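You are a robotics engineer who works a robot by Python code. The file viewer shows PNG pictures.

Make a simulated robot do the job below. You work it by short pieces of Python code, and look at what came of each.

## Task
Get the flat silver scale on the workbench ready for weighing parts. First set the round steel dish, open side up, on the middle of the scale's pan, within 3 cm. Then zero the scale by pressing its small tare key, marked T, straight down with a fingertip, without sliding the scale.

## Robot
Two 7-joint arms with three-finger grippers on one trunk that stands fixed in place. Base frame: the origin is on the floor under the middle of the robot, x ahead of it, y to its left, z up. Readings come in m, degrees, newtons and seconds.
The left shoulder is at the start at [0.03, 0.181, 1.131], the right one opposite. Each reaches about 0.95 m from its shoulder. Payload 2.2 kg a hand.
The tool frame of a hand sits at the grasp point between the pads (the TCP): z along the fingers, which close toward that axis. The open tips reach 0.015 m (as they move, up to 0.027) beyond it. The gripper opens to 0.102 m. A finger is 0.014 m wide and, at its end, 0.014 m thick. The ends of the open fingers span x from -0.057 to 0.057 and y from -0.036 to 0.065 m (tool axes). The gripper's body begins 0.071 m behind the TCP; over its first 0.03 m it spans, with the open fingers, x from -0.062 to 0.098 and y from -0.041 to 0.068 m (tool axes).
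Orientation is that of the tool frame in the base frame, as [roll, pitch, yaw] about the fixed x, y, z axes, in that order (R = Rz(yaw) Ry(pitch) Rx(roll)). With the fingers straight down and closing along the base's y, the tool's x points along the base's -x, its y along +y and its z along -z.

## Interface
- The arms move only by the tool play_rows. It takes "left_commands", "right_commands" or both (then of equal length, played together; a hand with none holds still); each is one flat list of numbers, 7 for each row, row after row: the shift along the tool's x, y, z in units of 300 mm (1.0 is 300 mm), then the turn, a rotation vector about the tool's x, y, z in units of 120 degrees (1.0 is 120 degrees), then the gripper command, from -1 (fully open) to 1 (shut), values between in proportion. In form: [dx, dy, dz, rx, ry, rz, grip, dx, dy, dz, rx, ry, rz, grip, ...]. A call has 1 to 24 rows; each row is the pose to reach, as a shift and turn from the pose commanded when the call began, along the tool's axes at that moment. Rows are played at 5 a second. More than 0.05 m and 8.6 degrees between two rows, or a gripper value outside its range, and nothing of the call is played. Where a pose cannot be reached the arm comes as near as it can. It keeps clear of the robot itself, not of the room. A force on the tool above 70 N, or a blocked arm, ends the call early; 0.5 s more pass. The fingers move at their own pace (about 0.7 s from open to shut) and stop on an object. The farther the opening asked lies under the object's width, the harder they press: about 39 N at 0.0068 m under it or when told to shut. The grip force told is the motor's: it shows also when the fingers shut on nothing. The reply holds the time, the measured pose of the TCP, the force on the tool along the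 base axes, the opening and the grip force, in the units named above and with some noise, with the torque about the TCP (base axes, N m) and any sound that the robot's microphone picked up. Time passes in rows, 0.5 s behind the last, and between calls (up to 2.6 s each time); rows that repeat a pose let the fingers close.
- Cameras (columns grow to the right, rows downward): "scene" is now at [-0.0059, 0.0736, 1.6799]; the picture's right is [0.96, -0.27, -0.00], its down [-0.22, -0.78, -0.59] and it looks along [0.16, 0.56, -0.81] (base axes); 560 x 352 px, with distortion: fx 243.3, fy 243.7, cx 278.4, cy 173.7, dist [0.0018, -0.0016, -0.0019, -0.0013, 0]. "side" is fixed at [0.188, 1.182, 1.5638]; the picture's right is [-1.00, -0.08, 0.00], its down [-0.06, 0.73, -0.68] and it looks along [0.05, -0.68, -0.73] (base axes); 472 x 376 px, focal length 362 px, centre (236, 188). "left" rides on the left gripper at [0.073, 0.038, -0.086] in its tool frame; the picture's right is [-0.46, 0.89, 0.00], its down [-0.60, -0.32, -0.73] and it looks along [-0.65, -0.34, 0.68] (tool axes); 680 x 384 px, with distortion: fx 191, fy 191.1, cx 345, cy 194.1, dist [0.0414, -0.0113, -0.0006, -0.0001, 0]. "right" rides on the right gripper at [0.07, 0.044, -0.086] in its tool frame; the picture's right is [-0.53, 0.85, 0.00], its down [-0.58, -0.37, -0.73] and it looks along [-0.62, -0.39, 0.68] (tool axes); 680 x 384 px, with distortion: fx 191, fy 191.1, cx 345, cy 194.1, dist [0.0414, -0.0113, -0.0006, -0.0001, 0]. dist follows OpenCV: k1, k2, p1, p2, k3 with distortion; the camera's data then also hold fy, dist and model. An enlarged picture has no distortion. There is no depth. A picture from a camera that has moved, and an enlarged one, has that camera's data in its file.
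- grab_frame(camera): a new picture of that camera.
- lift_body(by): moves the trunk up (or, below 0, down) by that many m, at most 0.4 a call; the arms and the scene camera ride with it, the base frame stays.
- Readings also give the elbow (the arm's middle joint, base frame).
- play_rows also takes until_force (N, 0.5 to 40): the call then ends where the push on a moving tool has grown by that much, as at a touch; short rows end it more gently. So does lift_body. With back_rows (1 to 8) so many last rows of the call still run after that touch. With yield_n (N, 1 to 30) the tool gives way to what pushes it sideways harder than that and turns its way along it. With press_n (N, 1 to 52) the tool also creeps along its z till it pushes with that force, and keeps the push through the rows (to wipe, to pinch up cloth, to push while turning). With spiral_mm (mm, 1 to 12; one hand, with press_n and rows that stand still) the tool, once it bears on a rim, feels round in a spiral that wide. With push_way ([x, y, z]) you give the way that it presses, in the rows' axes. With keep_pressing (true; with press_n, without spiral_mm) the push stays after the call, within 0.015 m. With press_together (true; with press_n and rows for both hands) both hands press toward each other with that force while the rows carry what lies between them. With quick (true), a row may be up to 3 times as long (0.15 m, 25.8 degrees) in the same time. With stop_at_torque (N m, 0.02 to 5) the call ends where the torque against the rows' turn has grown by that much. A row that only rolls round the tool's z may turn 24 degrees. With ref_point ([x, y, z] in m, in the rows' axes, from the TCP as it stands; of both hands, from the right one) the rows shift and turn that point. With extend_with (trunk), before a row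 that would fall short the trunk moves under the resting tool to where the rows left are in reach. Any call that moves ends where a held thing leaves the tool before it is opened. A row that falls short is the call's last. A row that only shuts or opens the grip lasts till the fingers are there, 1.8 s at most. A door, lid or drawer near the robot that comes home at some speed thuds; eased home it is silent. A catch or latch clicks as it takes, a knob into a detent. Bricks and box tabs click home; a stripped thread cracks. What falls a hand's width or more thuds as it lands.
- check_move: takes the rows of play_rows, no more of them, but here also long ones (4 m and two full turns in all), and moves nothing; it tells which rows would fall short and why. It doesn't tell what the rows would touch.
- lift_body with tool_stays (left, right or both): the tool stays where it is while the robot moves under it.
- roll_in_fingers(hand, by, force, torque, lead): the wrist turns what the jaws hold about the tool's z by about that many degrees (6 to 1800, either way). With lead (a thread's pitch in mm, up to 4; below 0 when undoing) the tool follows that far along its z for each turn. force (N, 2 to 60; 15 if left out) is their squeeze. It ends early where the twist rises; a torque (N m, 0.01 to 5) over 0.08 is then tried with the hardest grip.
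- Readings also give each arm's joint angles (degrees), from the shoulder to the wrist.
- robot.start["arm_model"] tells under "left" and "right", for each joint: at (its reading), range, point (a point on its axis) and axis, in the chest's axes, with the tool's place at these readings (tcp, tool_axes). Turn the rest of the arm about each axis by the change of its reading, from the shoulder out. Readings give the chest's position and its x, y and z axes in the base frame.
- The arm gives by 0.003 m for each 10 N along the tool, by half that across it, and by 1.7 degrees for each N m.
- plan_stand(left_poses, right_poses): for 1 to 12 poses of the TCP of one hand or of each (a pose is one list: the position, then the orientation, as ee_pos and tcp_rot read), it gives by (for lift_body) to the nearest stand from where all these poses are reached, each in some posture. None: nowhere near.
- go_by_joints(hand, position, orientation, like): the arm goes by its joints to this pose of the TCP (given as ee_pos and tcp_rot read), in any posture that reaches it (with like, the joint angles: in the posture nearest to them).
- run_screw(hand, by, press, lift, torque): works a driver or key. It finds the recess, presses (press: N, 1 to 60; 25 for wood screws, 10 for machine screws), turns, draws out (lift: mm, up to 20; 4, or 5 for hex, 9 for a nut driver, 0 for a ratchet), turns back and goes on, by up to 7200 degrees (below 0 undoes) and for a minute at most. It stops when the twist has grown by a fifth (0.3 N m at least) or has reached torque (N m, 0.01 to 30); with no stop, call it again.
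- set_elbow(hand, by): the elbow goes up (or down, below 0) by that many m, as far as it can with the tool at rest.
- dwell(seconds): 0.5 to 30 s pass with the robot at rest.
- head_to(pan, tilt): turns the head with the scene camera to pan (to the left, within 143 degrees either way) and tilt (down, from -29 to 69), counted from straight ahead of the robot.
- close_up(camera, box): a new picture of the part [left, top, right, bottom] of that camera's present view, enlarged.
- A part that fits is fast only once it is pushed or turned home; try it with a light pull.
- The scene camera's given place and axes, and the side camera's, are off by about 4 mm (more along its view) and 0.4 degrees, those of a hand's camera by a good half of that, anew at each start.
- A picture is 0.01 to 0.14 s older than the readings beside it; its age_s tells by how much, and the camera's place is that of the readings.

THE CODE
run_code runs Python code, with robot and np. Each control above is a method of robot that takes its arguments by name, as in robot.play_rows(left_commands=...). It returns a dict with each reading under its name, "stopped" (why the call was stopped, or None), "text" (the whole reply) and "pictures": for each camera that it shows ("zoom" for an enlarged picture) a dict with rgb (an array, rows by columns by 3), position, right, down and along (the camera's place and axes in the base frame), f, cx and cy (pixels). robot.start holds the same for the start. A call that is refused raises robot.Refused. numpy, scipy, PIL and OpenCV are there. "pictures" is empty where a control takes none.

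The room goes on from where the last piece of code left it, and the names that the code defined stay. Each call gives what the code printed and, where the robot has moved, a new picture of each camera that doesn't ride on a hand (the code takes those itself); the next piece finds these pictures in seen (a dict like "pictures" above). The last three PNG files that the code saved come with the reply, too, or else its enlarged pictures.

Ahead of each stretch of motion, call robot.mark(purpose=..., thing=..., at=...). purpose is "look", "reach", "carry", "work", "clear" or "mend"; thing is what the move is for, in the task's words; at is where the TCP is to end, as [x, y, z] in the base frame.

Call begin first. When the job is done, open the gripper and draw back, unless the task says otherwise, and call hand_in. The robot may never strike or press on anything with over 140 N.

Request:
begin()

```text
The code runs in /workdir/runs/start0.
t: 0.0
left_ee_pos: [0.3204, 0.4732, 1.0148]
left_tcp_rot: [-180.0, -0.1, 179.9]
left_force: [0.0, 1.1, -0.6]
left_torque: [-0.01, 0.0, -0.01]
left_opening: 0.1
left_grasp_force: 0.0
left_joint angles: [38.9, 0.7, 5.8, 117.2, -22.0, 45.3, -24.9]
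left_elbow: [0.0782, 0.3455, 1.4653]
right_ee_pos: [0.4935, 0.0294, 1.0162]
right_tcp_rot: [-179.9, -0.1, -180.0]
right_force: [-0.1, 0.7, -0.4]
right_torque: [-0.01, 0.01, 0.04]
right_opening: 0.0994
right_grasp_force: 0.0
right_joint angles: [-27.1, 32.8, 10.3, 94.5, -22.2, 53.8, 42.1]
right_elbow: [0.2584, -0.1616, 1.421]
trunk travel left (down, up): [-0.215, 0.325]
chest position: [0.0037, 0.0021, 1.129]
chest axes: [[1.0, 0.0, -0.0025], [0.0, 1.0, -0.0015], [0.0025, 0.0015, 1.0]]
head pan, tilt: [74.4, 54.1]
at 0 s; pictures: scene, side
```

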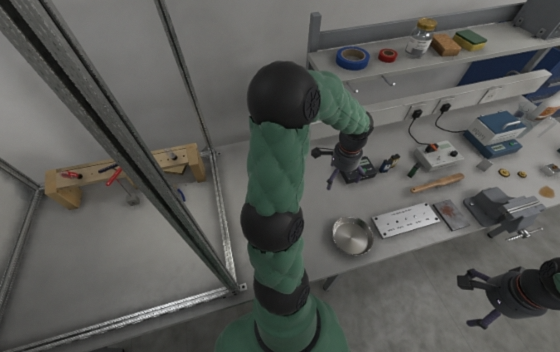

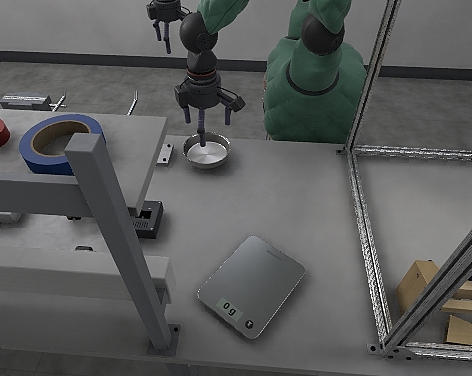

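```python
from PIL import Image
import cv2
print(robot.start.keys())
print(robot.start['arm_model'])
def save(p,name,s=1):
    im=Image.fromarray(np.asarray(p['rgb']).astype('uint8'))
    if s!=1: im=im.resize((im.width*s,im.height*s),Image.LANCZOS)
    im.save(name)
z1=robot.close_up(camera='side',box=[185,225,315,345])['pictures']['zoom']
z2=robot.close_up(camera='side',box=[170,115,250,185])['pictures']['zoom']
z3=robot.close_up(camera='scene',box=[310,205,400,265])['pictures']['zoom']
for i,z in enumerate([z1,z2,z3]):
    save(z,f'z{i}.png'); print({k:(v if k!='rgb' else v.shape) for k,v in z.items()})
```

```text
dict_keys(['stopped', 'text', 't', 'left_ee_pos', 'left_tcp_rot', 'left_force', 'left_torque', 'left_opening', 'left_grasp_force', 'left_joint angles', 'left_elbow', 'right_ee_pos', 'right_tcp_rot', 'right_force', 'right_torque', 'right_opening', 'right_grasp_force', 'right_joint angles', 'right_elbow', 'trunk travel left (down, up)', 'chest position', 'chest axes', 'head pan, tilt', 'pictures', 'arm_model'])
{'left': {'at': [38.92, 0.73, 5.84, 117.25, -21.98, 45.34, -24.86], 'range': [[-129.0, 129.0], [-84.0, 118.0], [-26.0, 95.0], [2.0, 147.0], [-164.0, 164.0], [-115.0, 115.0], [-172.0, 172.0]], 'point': [[0.0276, 0.1223, -0.1557], [0.0272, 0.1795, 0.0017], [0.0286, 0.2448, 0.1771], [0.0743, 0.3418, 0.3352], [0.1624, 0.3983, 0.2831], [0.3147, 0.4689, 0.1186], [0.315, 0.4691, 0.0486]], 'axis': [[-0.0023, 0.3415, 0.9399], [-0.6276, 0.7313, -0.2672], [-0.6276, 0.7313, -0.2672], [-0.6276, 0.7313, -0.2672], [-0.6482, -0.3006, 0.6997], [-0.4205, 0.9073, 0.0003], [-0.004, -0.0021, 1.0]], 'slides': [False, False, False, False, False, False, False], 'tcp': [0.3156, 0.4694, -0.1099], 'tool_axes': [[-1.0, 0.0, -0.004], [0.0, 1.0, 0.0021], [0.004, 0.0021, -1.0]]}, 'right':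 {'at': [-27.11, 32.84, 10.32, 94.47, -22.22, 53.84, 42.12], 'range': [[-129.0, 129.0], [-84.0, 118.0], [-26.0, 95.0], [2.0, 147.0], [-164.0, 164.0], [-115.0, 115.0], [-172.0, 172.0]], 'point': [[0.0276, -0.1253, -0.1561], [0.0272, -0.183, 0.0011], [0.1172, -0.1937, 0.1649], [0.2556, -0.1651, 0.2935], [0.347, -0.1019, 0.2572], [0.4883, 0.0256, 0.1193], [0.4886, 0.0258, 0.0493]], 'axis': [[0.0023, 0.3444, -0.9389], [-0.4565, 0.8357, 0.3054], [-0.4565, 0.8357, 0.3054], [-0.4565, 0.8357, 0.3054], [0.6012, 0.5427, -0.5865], [-0.6706, 0.7418, -0.001], [0.0039, 0.0022, -1.0]], 'slides': [False, False, False, False, False, False, False], 'tcp': [0.4892, 0.0261, -0.1092], 'tool_axes': [[-1.0, 0.0, -0.0039], [0.0, 1.0, 0.0022], [0.0039, 0.0022, -1.0]]}}
{'position': array([0.188 , 1.182 , 1.5638]), 'right': array([-0.9969, -0.0783,  0.    ]), 'down': array([-0.0573,  0.7294, -0.6817]), 'along': array([ 0.0534, -0.6796, -0.7316]), 'f': 1135.0, 'cx': 192.1, 'cy': -115.9, 'age_s': 0.049, 'rgb': (376, 472, 3)}
{'position': array([0.188 , 1.182 , 1.5638]), 'right': array([-0.9969, -0.0783,  0.    ]), 'down': array([-0.0573,  0.7294, -0.6817]), 'along': array([ 0.0534, -0.6796, -0.7316]), 'f': 1945.8, 'cx': 375.7, 'cy': 392.1, 'age_s': 0.049, 'rgb': (376, 472, 3)}
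{'position': array([-0.0059,  0.0736,  1.6799]), 'right': array([ 0.9631, -0.2692, -0.002 ]), 'down': array([-0.2193, -0.7806, -0.5853]), 'along': array([ 0.156 ,  0.5641, -0.8108]), 'f': 1412.8, 'cx': -166.4, 'cy': -181.6, 'age_s': 0.03, 'rgb': (350, 560, 3)}
at 0 s; pictures: z0.png, z1.png, z2.png
```

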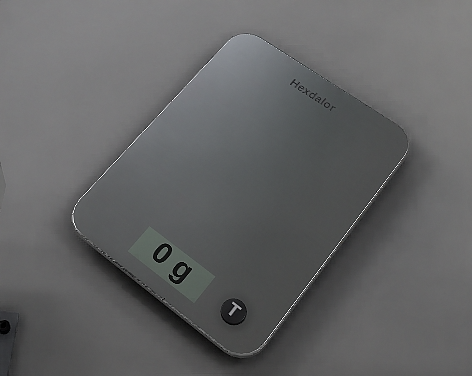

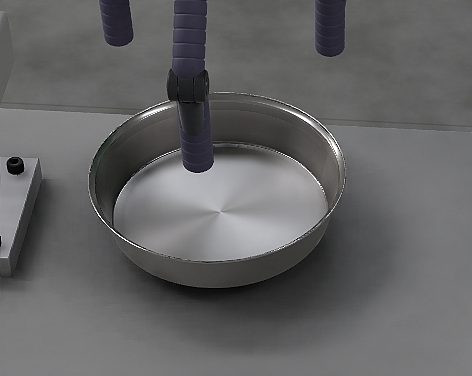

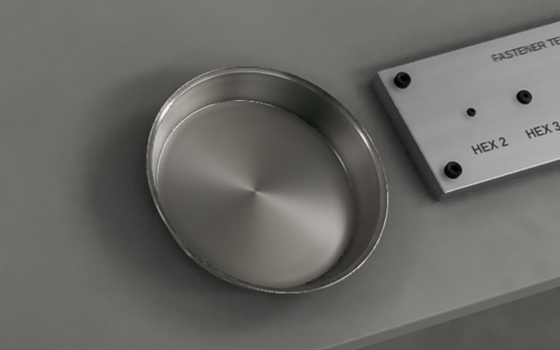

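```python
def ray(p,u,v):
    if p.get('dist') is not None:
        K=np.array([[p['f'],0,p['cx']],[0,p.get('fy',p['f']),p['cy']],[0,0,1.]])
        x,y=cv2.undistortPoints(np.array([[[u,v]]],float),K,np.array(p['dist'],float))[0,0]
    else:
        x=(u-p['cx'])/p['f'];y=(v-p['cy'])/p['f']
    d=x*np.array(p['right'])+y*np.array(p['down'])+np.array(p['along'])
    return np.array(p['position']),d/np.linalg.norm(d)
def tri(*rs):
    A=np.zeros((3,3));b=np.zeros(3)
    for o,d in rs:
        M=np.eye(3)-np.outer(d,d);A+=M;b+=M@o
    X=np.linalg.solve(A,b)
    return X,[np.linalg.norm(np.cross(X-o,d)) for o,d in rs]
def onz(p,u,v,z):
    o,d=ray(p,u,v);return o+d*(z-o[2])/d[2]
def proj(p,X):
    X=np.atleast_2d(X)-np.array(p['position'])
    x=X@np.array(p['right']);y=X@np.array(p['down']);z=X@np.array(p['along'])
    if p.get('dist') is not None:
        K=np.array([[p['f'],0,p['cx']],[0,p.get('fy',p['f']),p['cy']],[0,0,1.]])
        return cv2.projectPoints(np.stack([x,y,z],1),np.zeros(3),np.zeros(3),K,np.array(p['dist'],float))[0][:,0]
    return np.stack([p['cx']+p['f']*x/z,p['cy']+p['f']*y/z],1)
print(tri(ray(z2,220,211),ray(z3,255,190)))
L0=robot.grab_frame(camera='left')['pictures']['left']
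print({k:(v if k!='rgb' else v.shape) for k,v in L0.items()})
save(L0,'l0.png',2)
R0=robot.grab_frame(camera='right')['pictures']['right']
save(R0,'r0.png',2)
save(robot.start['pictures']['side'],'s0.png',2)
```

```text
(array([0.34749796, 0.32892356, 0.79486529]), [np.float64(0.00010275175602190997), np.float64(0.0001027517560219586)])
{'position': array([0.2488, 0.5111, 1.1011]), 'right': array([ 4.650e-01,  8.854e-01, -8.000e-04]), 'down': array([ 0.6051, -0.3172,  0.7303]), 'along': array([ 0.6462, -0.3401, -0.6832]), 'f': 191.0, 'cx': 345.0, 'cy': 194.1, 'fy': 191.1, 'dist': array([ 0.0414, -0.0113, -0.0006, -0.0001,  0.    ]), 'model': 'radial', 'age_s': 0.041, 'rgb': (384, 680, 3)}
at 0 s; pictures: l0.png, r0.png, s0.png
```

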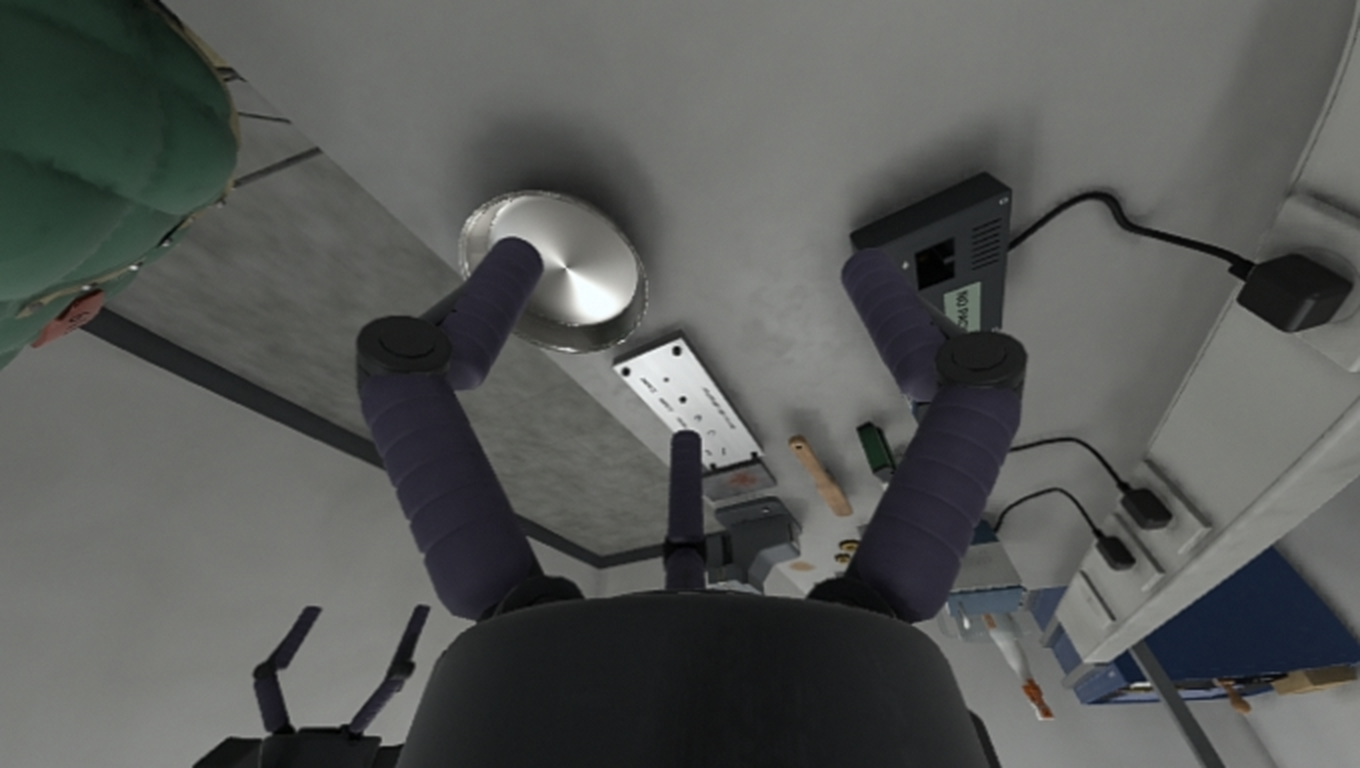

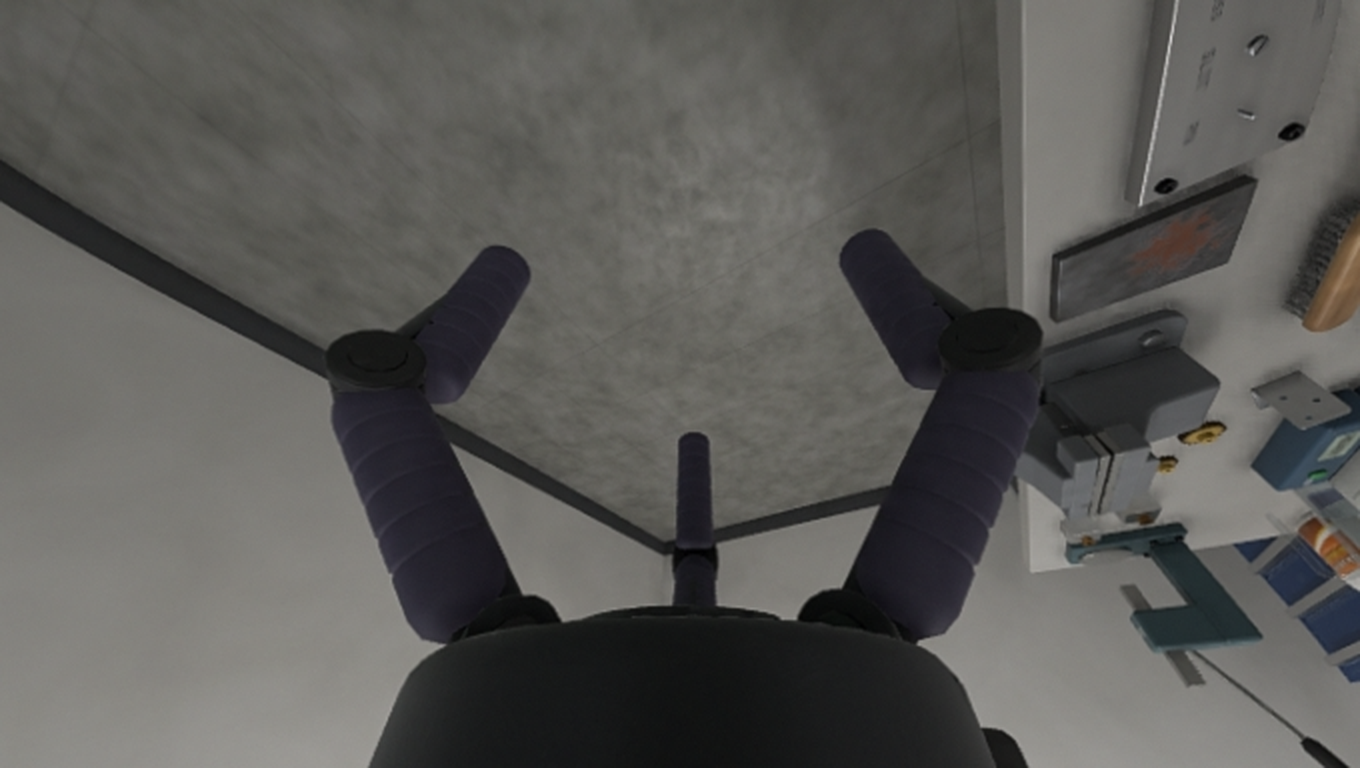

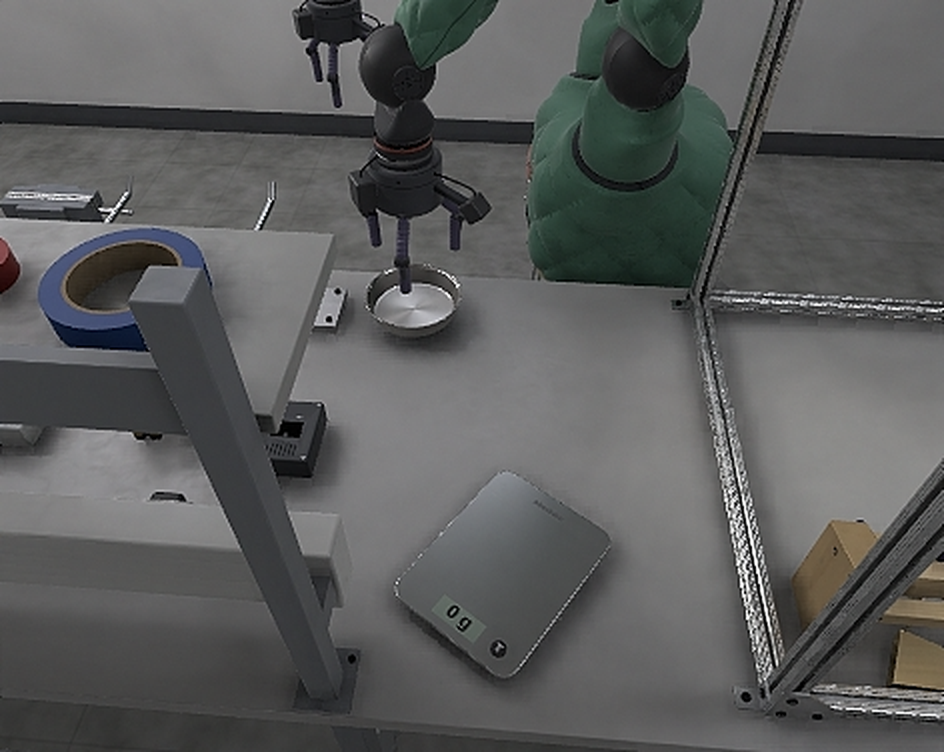

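```python
z4=robot.close_up(camera='left',box=[215,85,345,185])['pictures']['zoom']
print({k:(v if k!='rgb' else v.shape) for k,v in z4.items()})
save(z4,'z4.png',2);save(z3,'z3.png',2);save(z2,'z2.png',2)
```

```text
{'position': array([0.2488, 0.5111, 1.1011]), 'right': array([ 4.650e-01,  8.854e-01, -8.000e-04]), 'down': array([ 0.6051, -0.3172,  0.7303]), 'along': array([ 0.6462, -0.3401, -0.6832]), 'f': 745.1, 'cx': 589.3, 'cy': 419.7, 'age_s': 0.041, 'rgb': (385, 680, 3)}
at 0 s; pictures: z4.png, z3.png, z2.png
```

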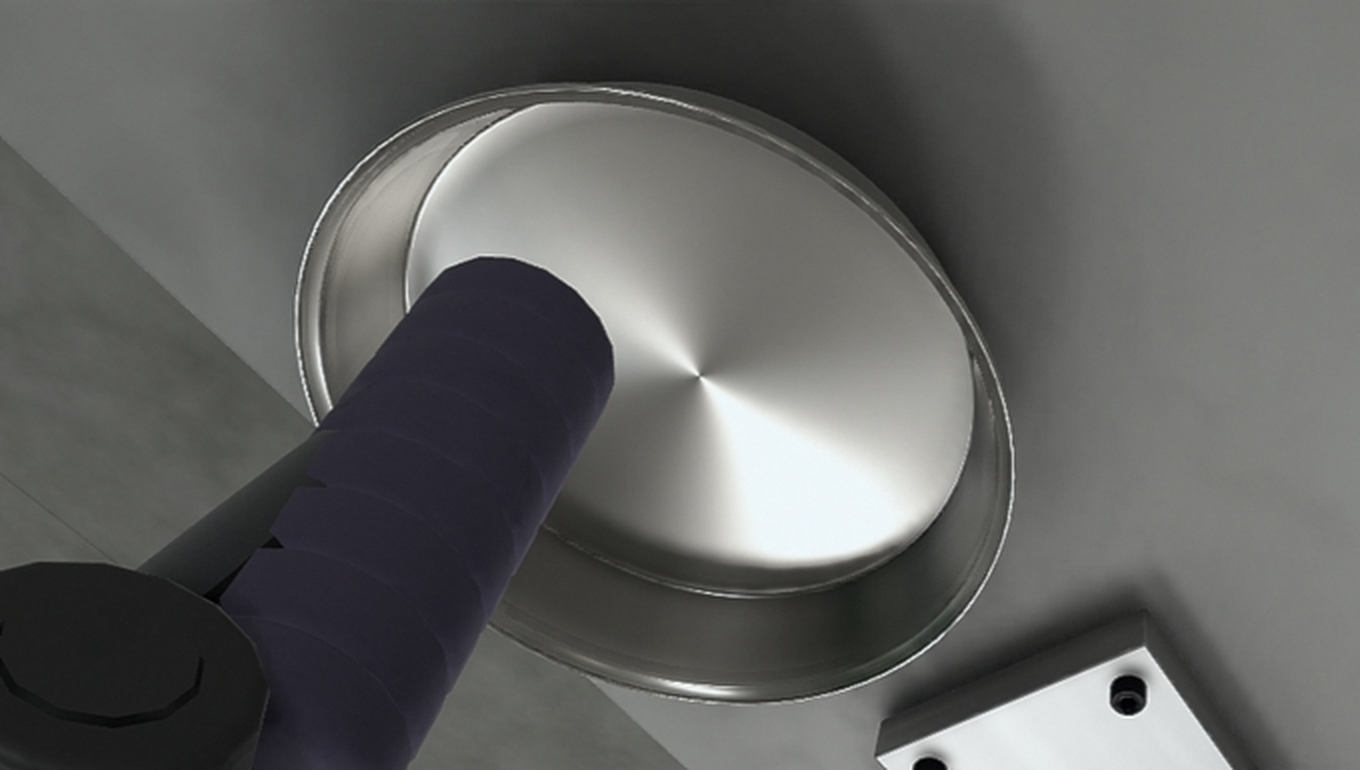

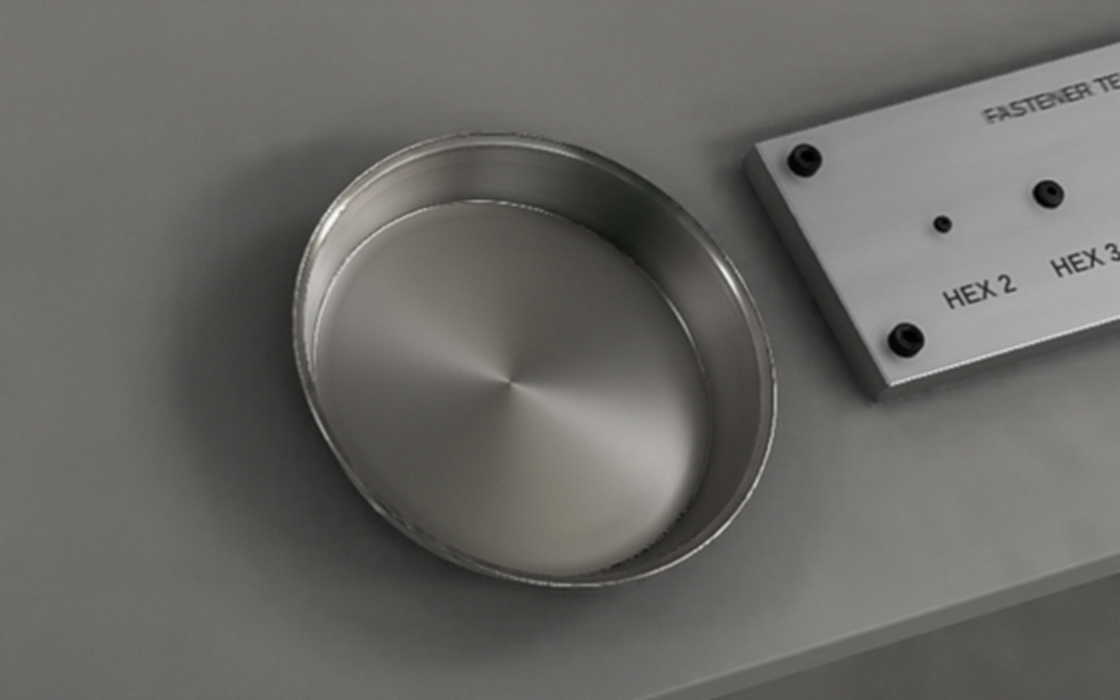

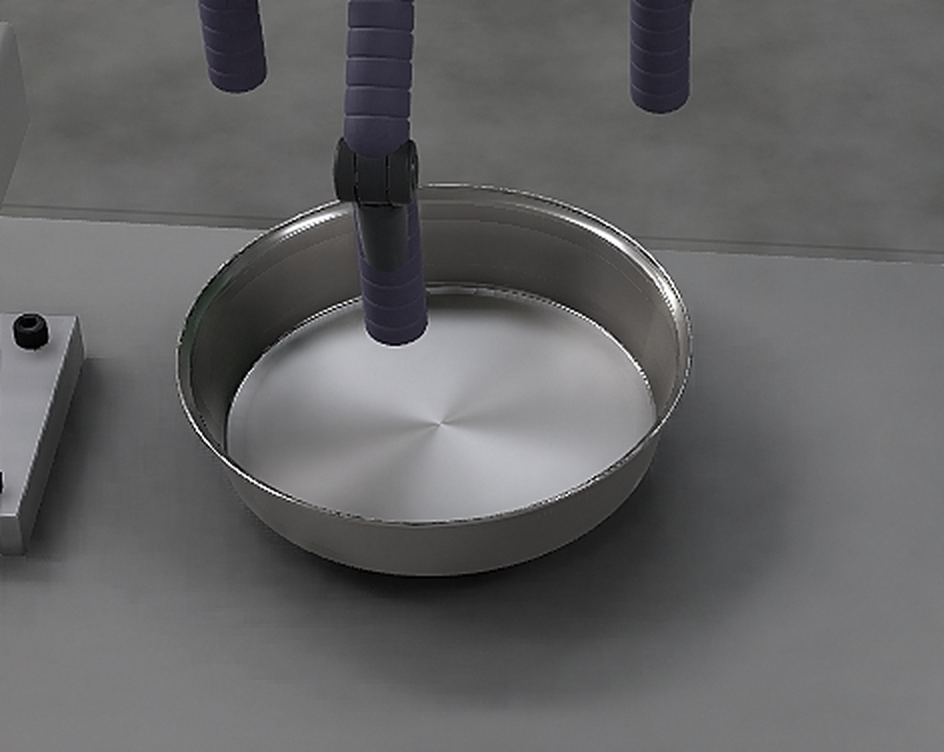

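```python
from scipy.optimize import least_squares
h=lambda L:[((u+.5)/2-.5,(v+.5)/2-.5) for u,v in L]
print(tri(ray(z2,*h([(441,424)])[0]),ray(z3,*h([(511,383)])[0]),ray(z4,*h([(700,376)])[0])))
rim={'z2':(z2,h([(177,360),(200,297),(260,232),(330,201),(460,184),(560,202),(640,251),(692,345),(670,415),(600,480),(520,513),(420,525),(320,510),(230,465),(193,415)])),
'z3':(z3,h([(293,320),(305,250),(345,188),(420,142),(490,131),(580,148),(680,207),(745,285),(777,400),(760,480),(700,548),(590,586),(500,577),(400,528),(330,440)])),
'z4':(z4,h([(294,320),(315,225),(380,146),(470,98),(580,82),(700,105),(830,170),(930,260),(990,360),(1015,470),(990,575),(920,653),(750,704),(600,678),(500,632)]))}
def fit(data,x0):
    def res(x):
        r=[]
        for p,pts in data:
            for u,v in pts:
                P=onz(p,u,v,x[2]);r.append(np.hypot(P[0]-x[0],P[1]-x[1])-x[3])
        return r
    s=least_squares(res,x0);return s.x,np.std(s.fun)
print(fit(rim.values(),[.347,.329,.83,.07]))
for ks in (['z2','z3'],['z2','z4'],['z3','z4']):print(ks,fit([rim[k] for k in ks],[.347,.329,.83,.07]))
fl=[(z2,h([(227,420),(260,355),(340,301),(450,286),(560,307),(630,360),(654,410)])),(z3,h([(313,350),(340,265),(400,217),(480,201),(570,220),(660,290),(708,400),(685,515),(620,568)])),(z4,h([(405,280),(440,180),(515,110),(972,400),(940,515),(860,575),(750,597),(620,568)]))]
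print(fit(fl,[.347,.329,.8,.06]))
for z in (0.80,0.81,0.82):
    print(z,[onz(z1,u,v,z).round(4) for u,v in [(241,24),(419,141),(246,367),(62,218),(234,311)]])
```

```text
(array([0.34973537, 0.33011417, 0.79283186]), [np.float64(0.003035386969223188), np.float64(0.001876379881588265), np.float64(0.004484012235500838)])
(array([0.34934792, 0.32958461, 0.82297778, 0.07451299]), np.float64(0.002607259594946473))
['z2', 'z3'] (array([0.34729086, 0.32837064, 0.82367974, 0.07497075]), np.float64(0.0007022816465700228))
['z2', 'z4'] (array([0.34784859, 0.3379866 , 0.83154712, 0.07247532]), np.float64(0.002206738057536712))
['z3', 'z4'] (array([0.35250374, 0.33003054, 0.81729607, 0.07504343]), np.float64(0.0019235099075854444))
(array([0.3501974 , 0.32978187, 0.79399701, 0.06306524]), np.float64(0.002496875729752692))
0.8 [array([0.1912, 0.6266, 0.8   ]), array([0.051 , 0.7249, 0.8   ]), array([0.1743, 0.9031, 0.8   ]), array([0.3116, 0.8083, 0.8   ]), array([0.1842, 0.8665, 0.8   ])]
0.81 [array([0.1911, 0.6339, 0.81  ]), array([0.0528, 0.7309, 0.81  ]), array([0.1745, 0.9068, 0.81  ]), array([0.31  , 0.8132, 0.81  ]), array([0.1842, 0.8706, 0.81  ])]
0.82 [array([0.1911, 0.6412, 0.82  ]), array([0.0546, 0.7369, 0.82  ]), array([0.1747, 0.9104, 0.82  ]), array([0.3083, 0.8181, 0.82  ]), array([0.1843, 0.8747, 0.82  ])]
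at 0 s; pictures: none, as the robot has not moved
```

```python
z5=robot.close_up(camera='side',box=[165,85,255,157])['pictures']['zoom']
z6=robot.close_up(camera='scene',box=[300,135,400,198])['pictures']['zoom']
z7=robot.close_up(camera='side',box=[205,290,275,346])['pictures']['zoom']
save(z5,'z5.png',2);save(z6,'z6.png',2);save(z7,'z7.png',2)
```

```text
at 0 s; pictures: z5.png, z6.png, z7.png
```

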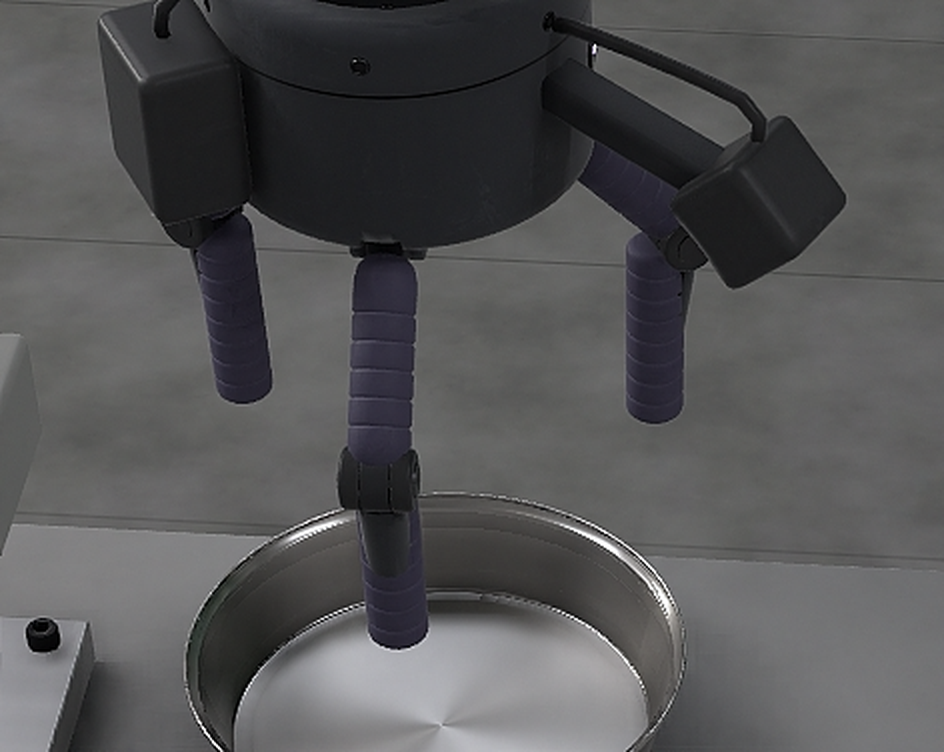

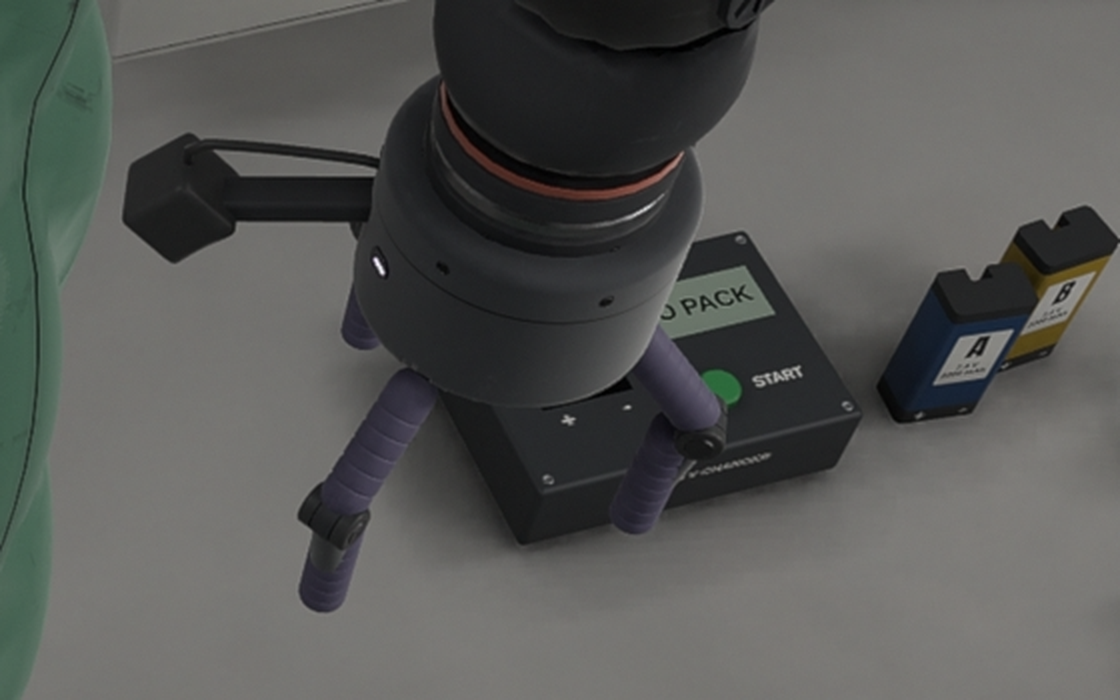

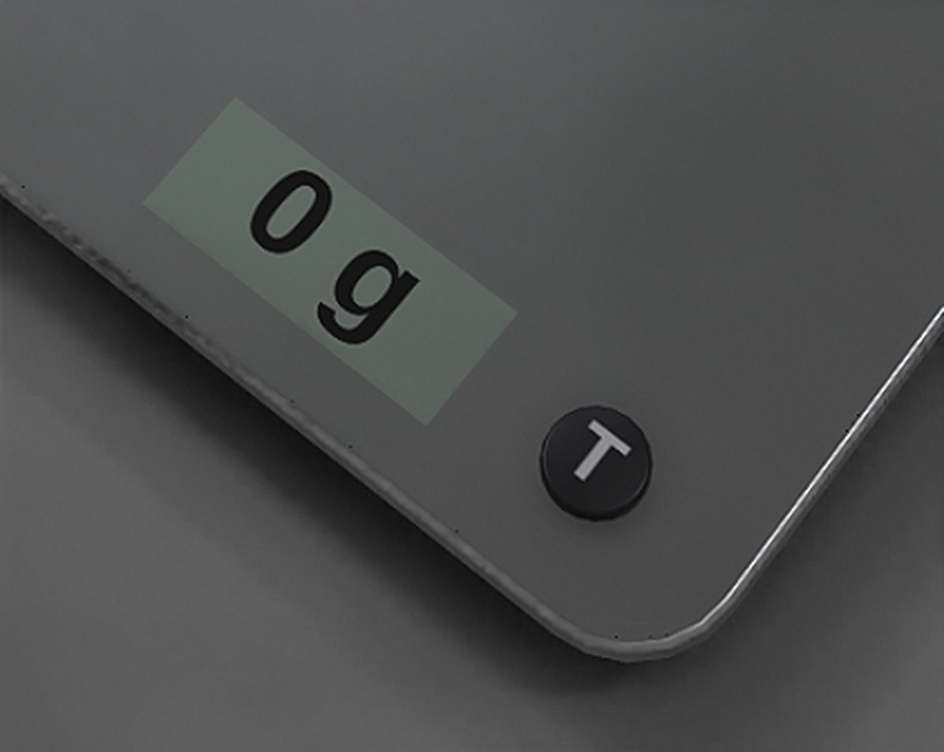

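```python
from scipy.spatial.transform import Rotation as Rot, Slerp
from PIL import ImageDraw
def RR(e): return Rot.from_euler('xyz',e,degrees=True)
S=robot.start
p0=np.array(S['left_ee_pos']);R0_=RR(S['left_tcp_rot'])
def tips(p,R,d=0.0575,zt=0.015):
    out=[]
    for a in (90,210,330):
        c=np.array([d*np.cos(np.radians(a)),d*np.sin(np.radians(a)),zt])
        t=np.linspace(0,2*np.pi,40)
        out.append(p+R.apply(c+0.007*np.stack([np.cos(t),np.sin(t),0*t],1)))
    return out
def overlay(p,curves,name,s=2):
    im=Image.fromarray(np.asarray(p['rgb']).astype('uint8'));im=im.resize((im.width*s,im.height*s),Image.LANCZOS)
    d=ImageDraw.Draw(im)
    for c in curves:
        q=(proj(p,c)+.5)*s-.5
        d.line([tuple(x) for x in q],fill=(255,255,0),width=1)
    im.save(name)
overlay(z5,tips(p0,R0_),'a.png');overlay(z6,tips(p0,R0_),'b.png');overlay(L0,tips(p0,R0_),'c.png')
sc=S['pictures']['scene'];sd=S['pictures']['side']
print('post top',tri(ray(sc,316,15),ray(sd,83,143)))
print('tape',tri(ray(sc,352,54),ray(sd,61,137)))
for z in (1.1,1.15,1.2):print(onz(sd,167,117,z),onz(sd,137,207,z))
print(onz(sd,350,150,.81),onz(sd,385,345,.81))
```

```text
post top (array([0.36124143, 0.91491303, 1.32819025]), [np.float64(0.0017491704655533153), np.float64(0.001749170465553082)])
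tape (array([0.4632552 , 0.80290371, 1.23875022]), [np.float64(0.0019044270301737743), np.float64(0.0019044270301740533)])
[0.3854305  0.55555668 1.1       ] [0.38314976 0.80730457 1.1       ]
[0.36414649 0.62309046 1.15      ] [0.36211162 0.84769864 1.15      ]
[0.34286247 0.69062424 1.2       ] [0.34107349 0.88809271 1.2       ]
[-0.10247017  0.29037507  0.81      ] [-0.09201665  0.89163049  0.81      ]
at 0 s; pictures: a.png, b.png, c.png
```

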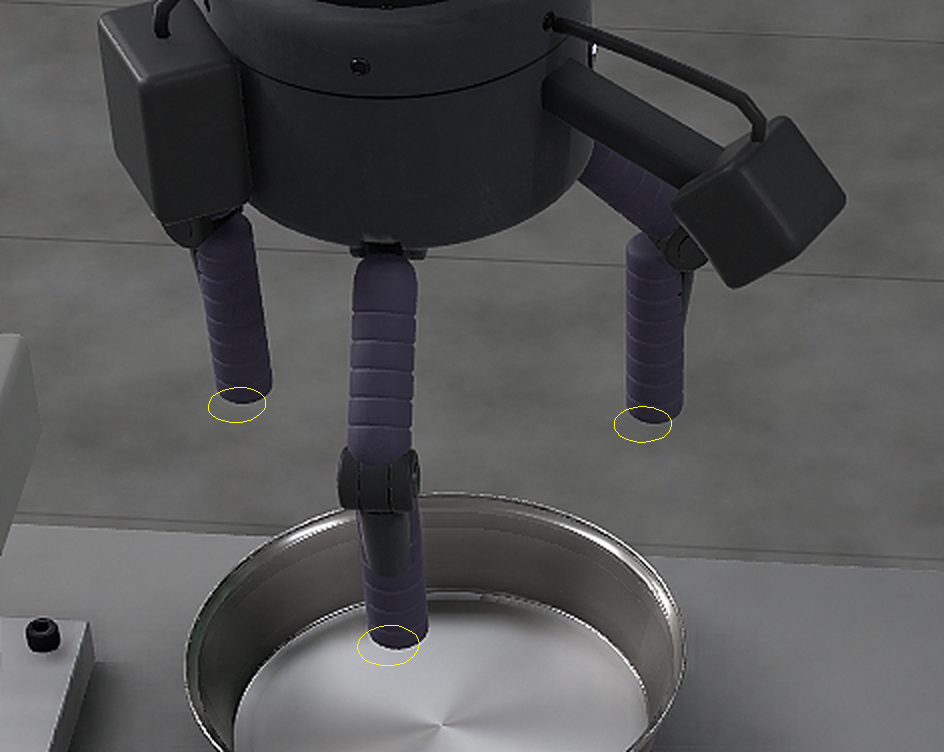

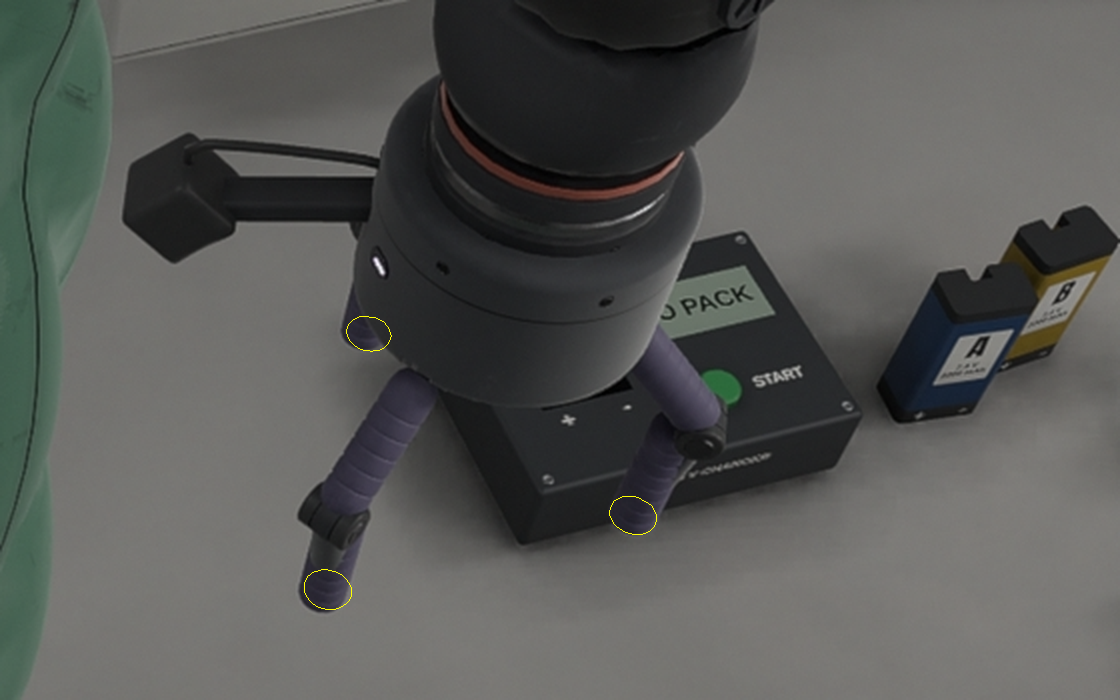

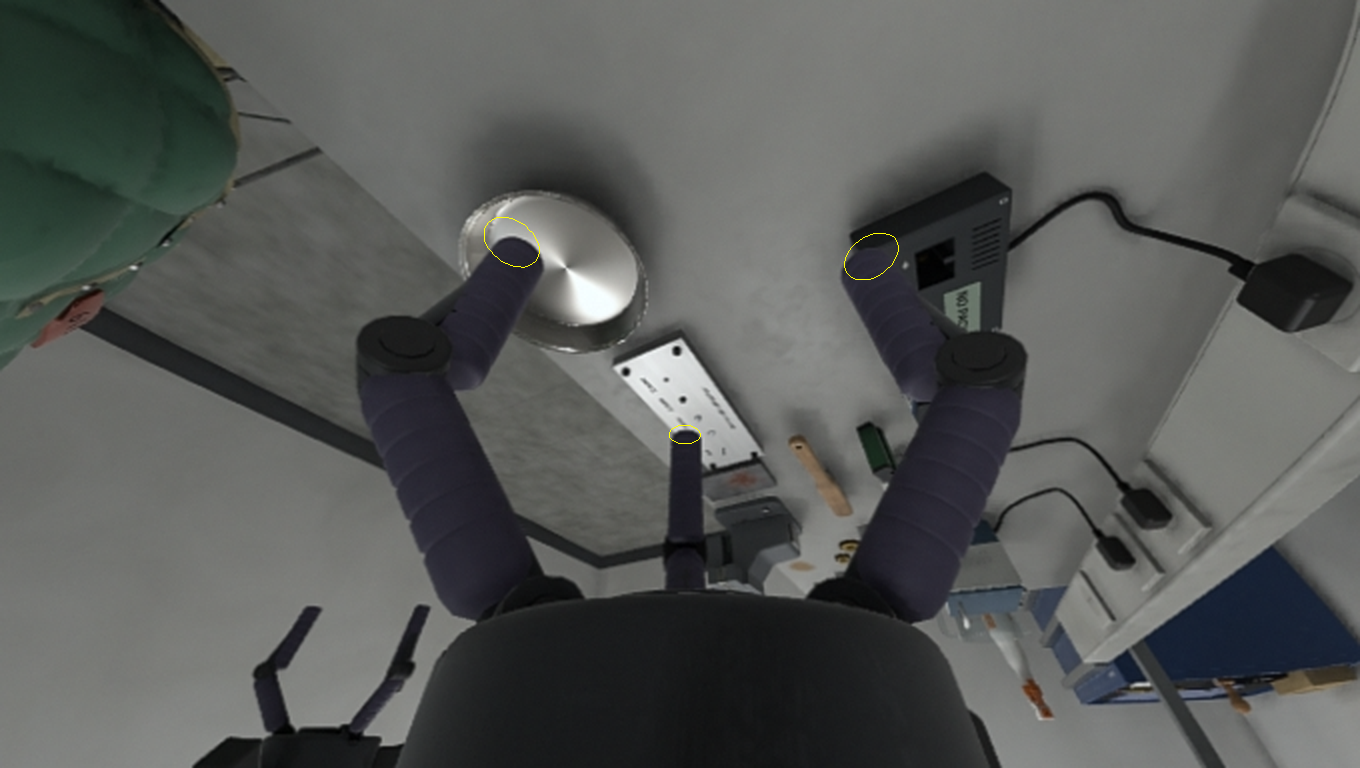

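```python
Rd=RR([180,0,180])
cmd={'p':p0.copy(),'R':R0_,'g':-1.0}
def g_of(w): return float(np.clip(1-2*w/0.102,-1,1))
def rows_of(path):
    out=[];Ri=cmd['R'].inv()
    for p,R,g in path:
        out+=list(Ri.apply(p-cmd['p'])/0.3)+list((Ri*R).as_rotvec(degrees=True)/120)+[float(g)]
    return [float(x) for x in out]
def bez(P,t):
    P=[np.array(x,float) for x in P]
    while len(P)>1:P=[a*(1-t)+b*t for a,b in zip(P[:-1],P[1:])]
    return P[0]
def ss(t): t=np.clip(t,0,1);return t*t*(3-2*t)
def curve(ctrl,R1,g1,n,rw=(0,1),gw=(0,1)):
    P=[cmd['p']]+list(ctrl);T=np.linspace(0,1,300);Q=np.array([bez(P,t) for t in T])
    s=np.r_[0,np.cumsum(np.linalg.norm(np.diff(Q,axis=0),axis=1))]+T*1e-9;s/=s[-1]
    sl=Slerp([0,1],Rot.concatenate([cmd['R'],R1]));out=[]
    for i in range(1,n+1):
        u=i/n
        out.append((bez(P,np.interp(ss(u),s,T)),sl(ss((u-rw[0])/(rw[1]-rw[0]))),cmd['g']+(g1-cmd['g'])*np.clip((u-gw[0])/(gw[1]-gw[0]),0,1)))
    return out
def play(path,**k):
    r=robot.play_rows(left_commands=rows_of(path),**k)
    cmd['p'],cmd['R'],cmd['g']=path[-1]
    if r['stopped']:
        cmd['p']=np.array(r['left_ee_pos']);cmd['R']=RR(r['left_tcp_rot'])
    print('\n'.join(l for l in r['text'].split('\n') if not l.startswith('right')));print('stopped',r['stopped'])
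    return r
Rg=Rot.from_euler('x',14,degrees=True)*Rd
pg=np.array([0.349,0.2555,0.826]);zt=Rg.apply([0,0,1])
pre=pg-0.055*zt
path1=curve([[0.335,0.33,1.0],pre-0.06*zt,pre],Rg,g_of(0.05),12)
print(robot.check_move(left_commands=rows_of(path1))['text'])
print(robot.check_move(left_commands=rows_of([(pre,Rg,0),(pg,Rg,0),(pg+[0,0,.06],Rg,0),(np.array([.175,.685,.9]),Rg,0),(np.array([.175,.685,.845]),Rg,0),(np.array([.18,.75,.92]),Rd,0),(np.array([.184,.87,.88]),Rd,0),(np.array([.184,.87,.83]),Rd,0)]))['text'])
```

```text
every row is in reach
every row is in reach
at 0 s; pictures: scene, side
```

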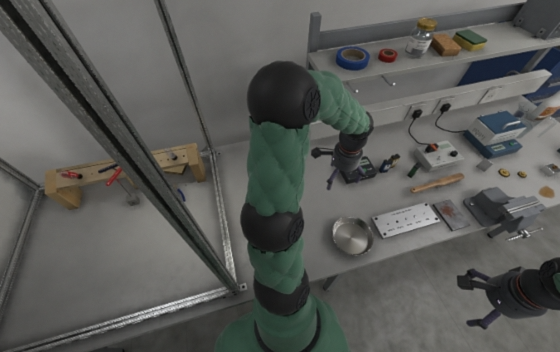

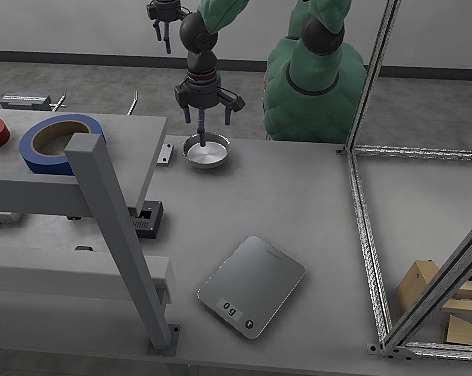

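```python
robot.mark(purpose='reach',thing='round steel dish',at=[float(x) for x in pg])
r=play(path1)
L1=robot.grab_frame(camera='left')['pictures']['left']
def circ(c,R):
    t=np.linspace(0,2*np.pi,80);return np.array(c)+R*np.stack([np.cos(t),np.sin(t),0*t],1)
dish=[circ([.349,.3295,.823],.0748),circ([.349,.3295,.794],.063),circ([.349,.3295,.794],.001)]
overlay(L1,dish+tips(pg,Rg,0.032,0.025),'a.png')
zs=robot.close_up(camera='side',box=[160,100,260,180])['pictures']['zoom']
overlay(zs,dish+tips(pg,Rg,0.032,0.025)+tips(np.array(r['left_ee_pos']),RR(r['left_tcp_rot']),0.032,0.025),'b.png')
zc=robot.close_up(camera='scene',box=[225,130,325,193])['pictures']['zoom'];save(zc,'c.png',2)
```

```text
t: 3.8
left_ee_pos: [0.3485, 0.2393, 0.88]
left_tcp_rot: [166.0, 0.1, -179.9]
left_force: [-0.2, -0.2, -0.4]
left_torque: [-0.02, -0.02, 0.01]
left_opening: 0.0478
left_grasp_force: 0.1
left_joint angles: [2.0, 6.5, 37.1, 119.2, -68.2, 37.1, 61.1]
left_elbow: [0.2079, 0.2879, 1.4067]
left joints allow a turn about the tool's z of: [240.0, -140.0]
trunk travel left (down, up): [-0.215, 0.325]
chest position: [0.0044, 0.0002, 1.1292]
chest axes: [[1.0, 0.0, -0.0027], [0.0, 1.0, -0.0008], [0.0027, 0.0008, 1.0]]
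head pan, tilt: [74.4, 54.1]
stopped None
at 4 s; pictures: scene, side, a.png, b.png, c.png
```

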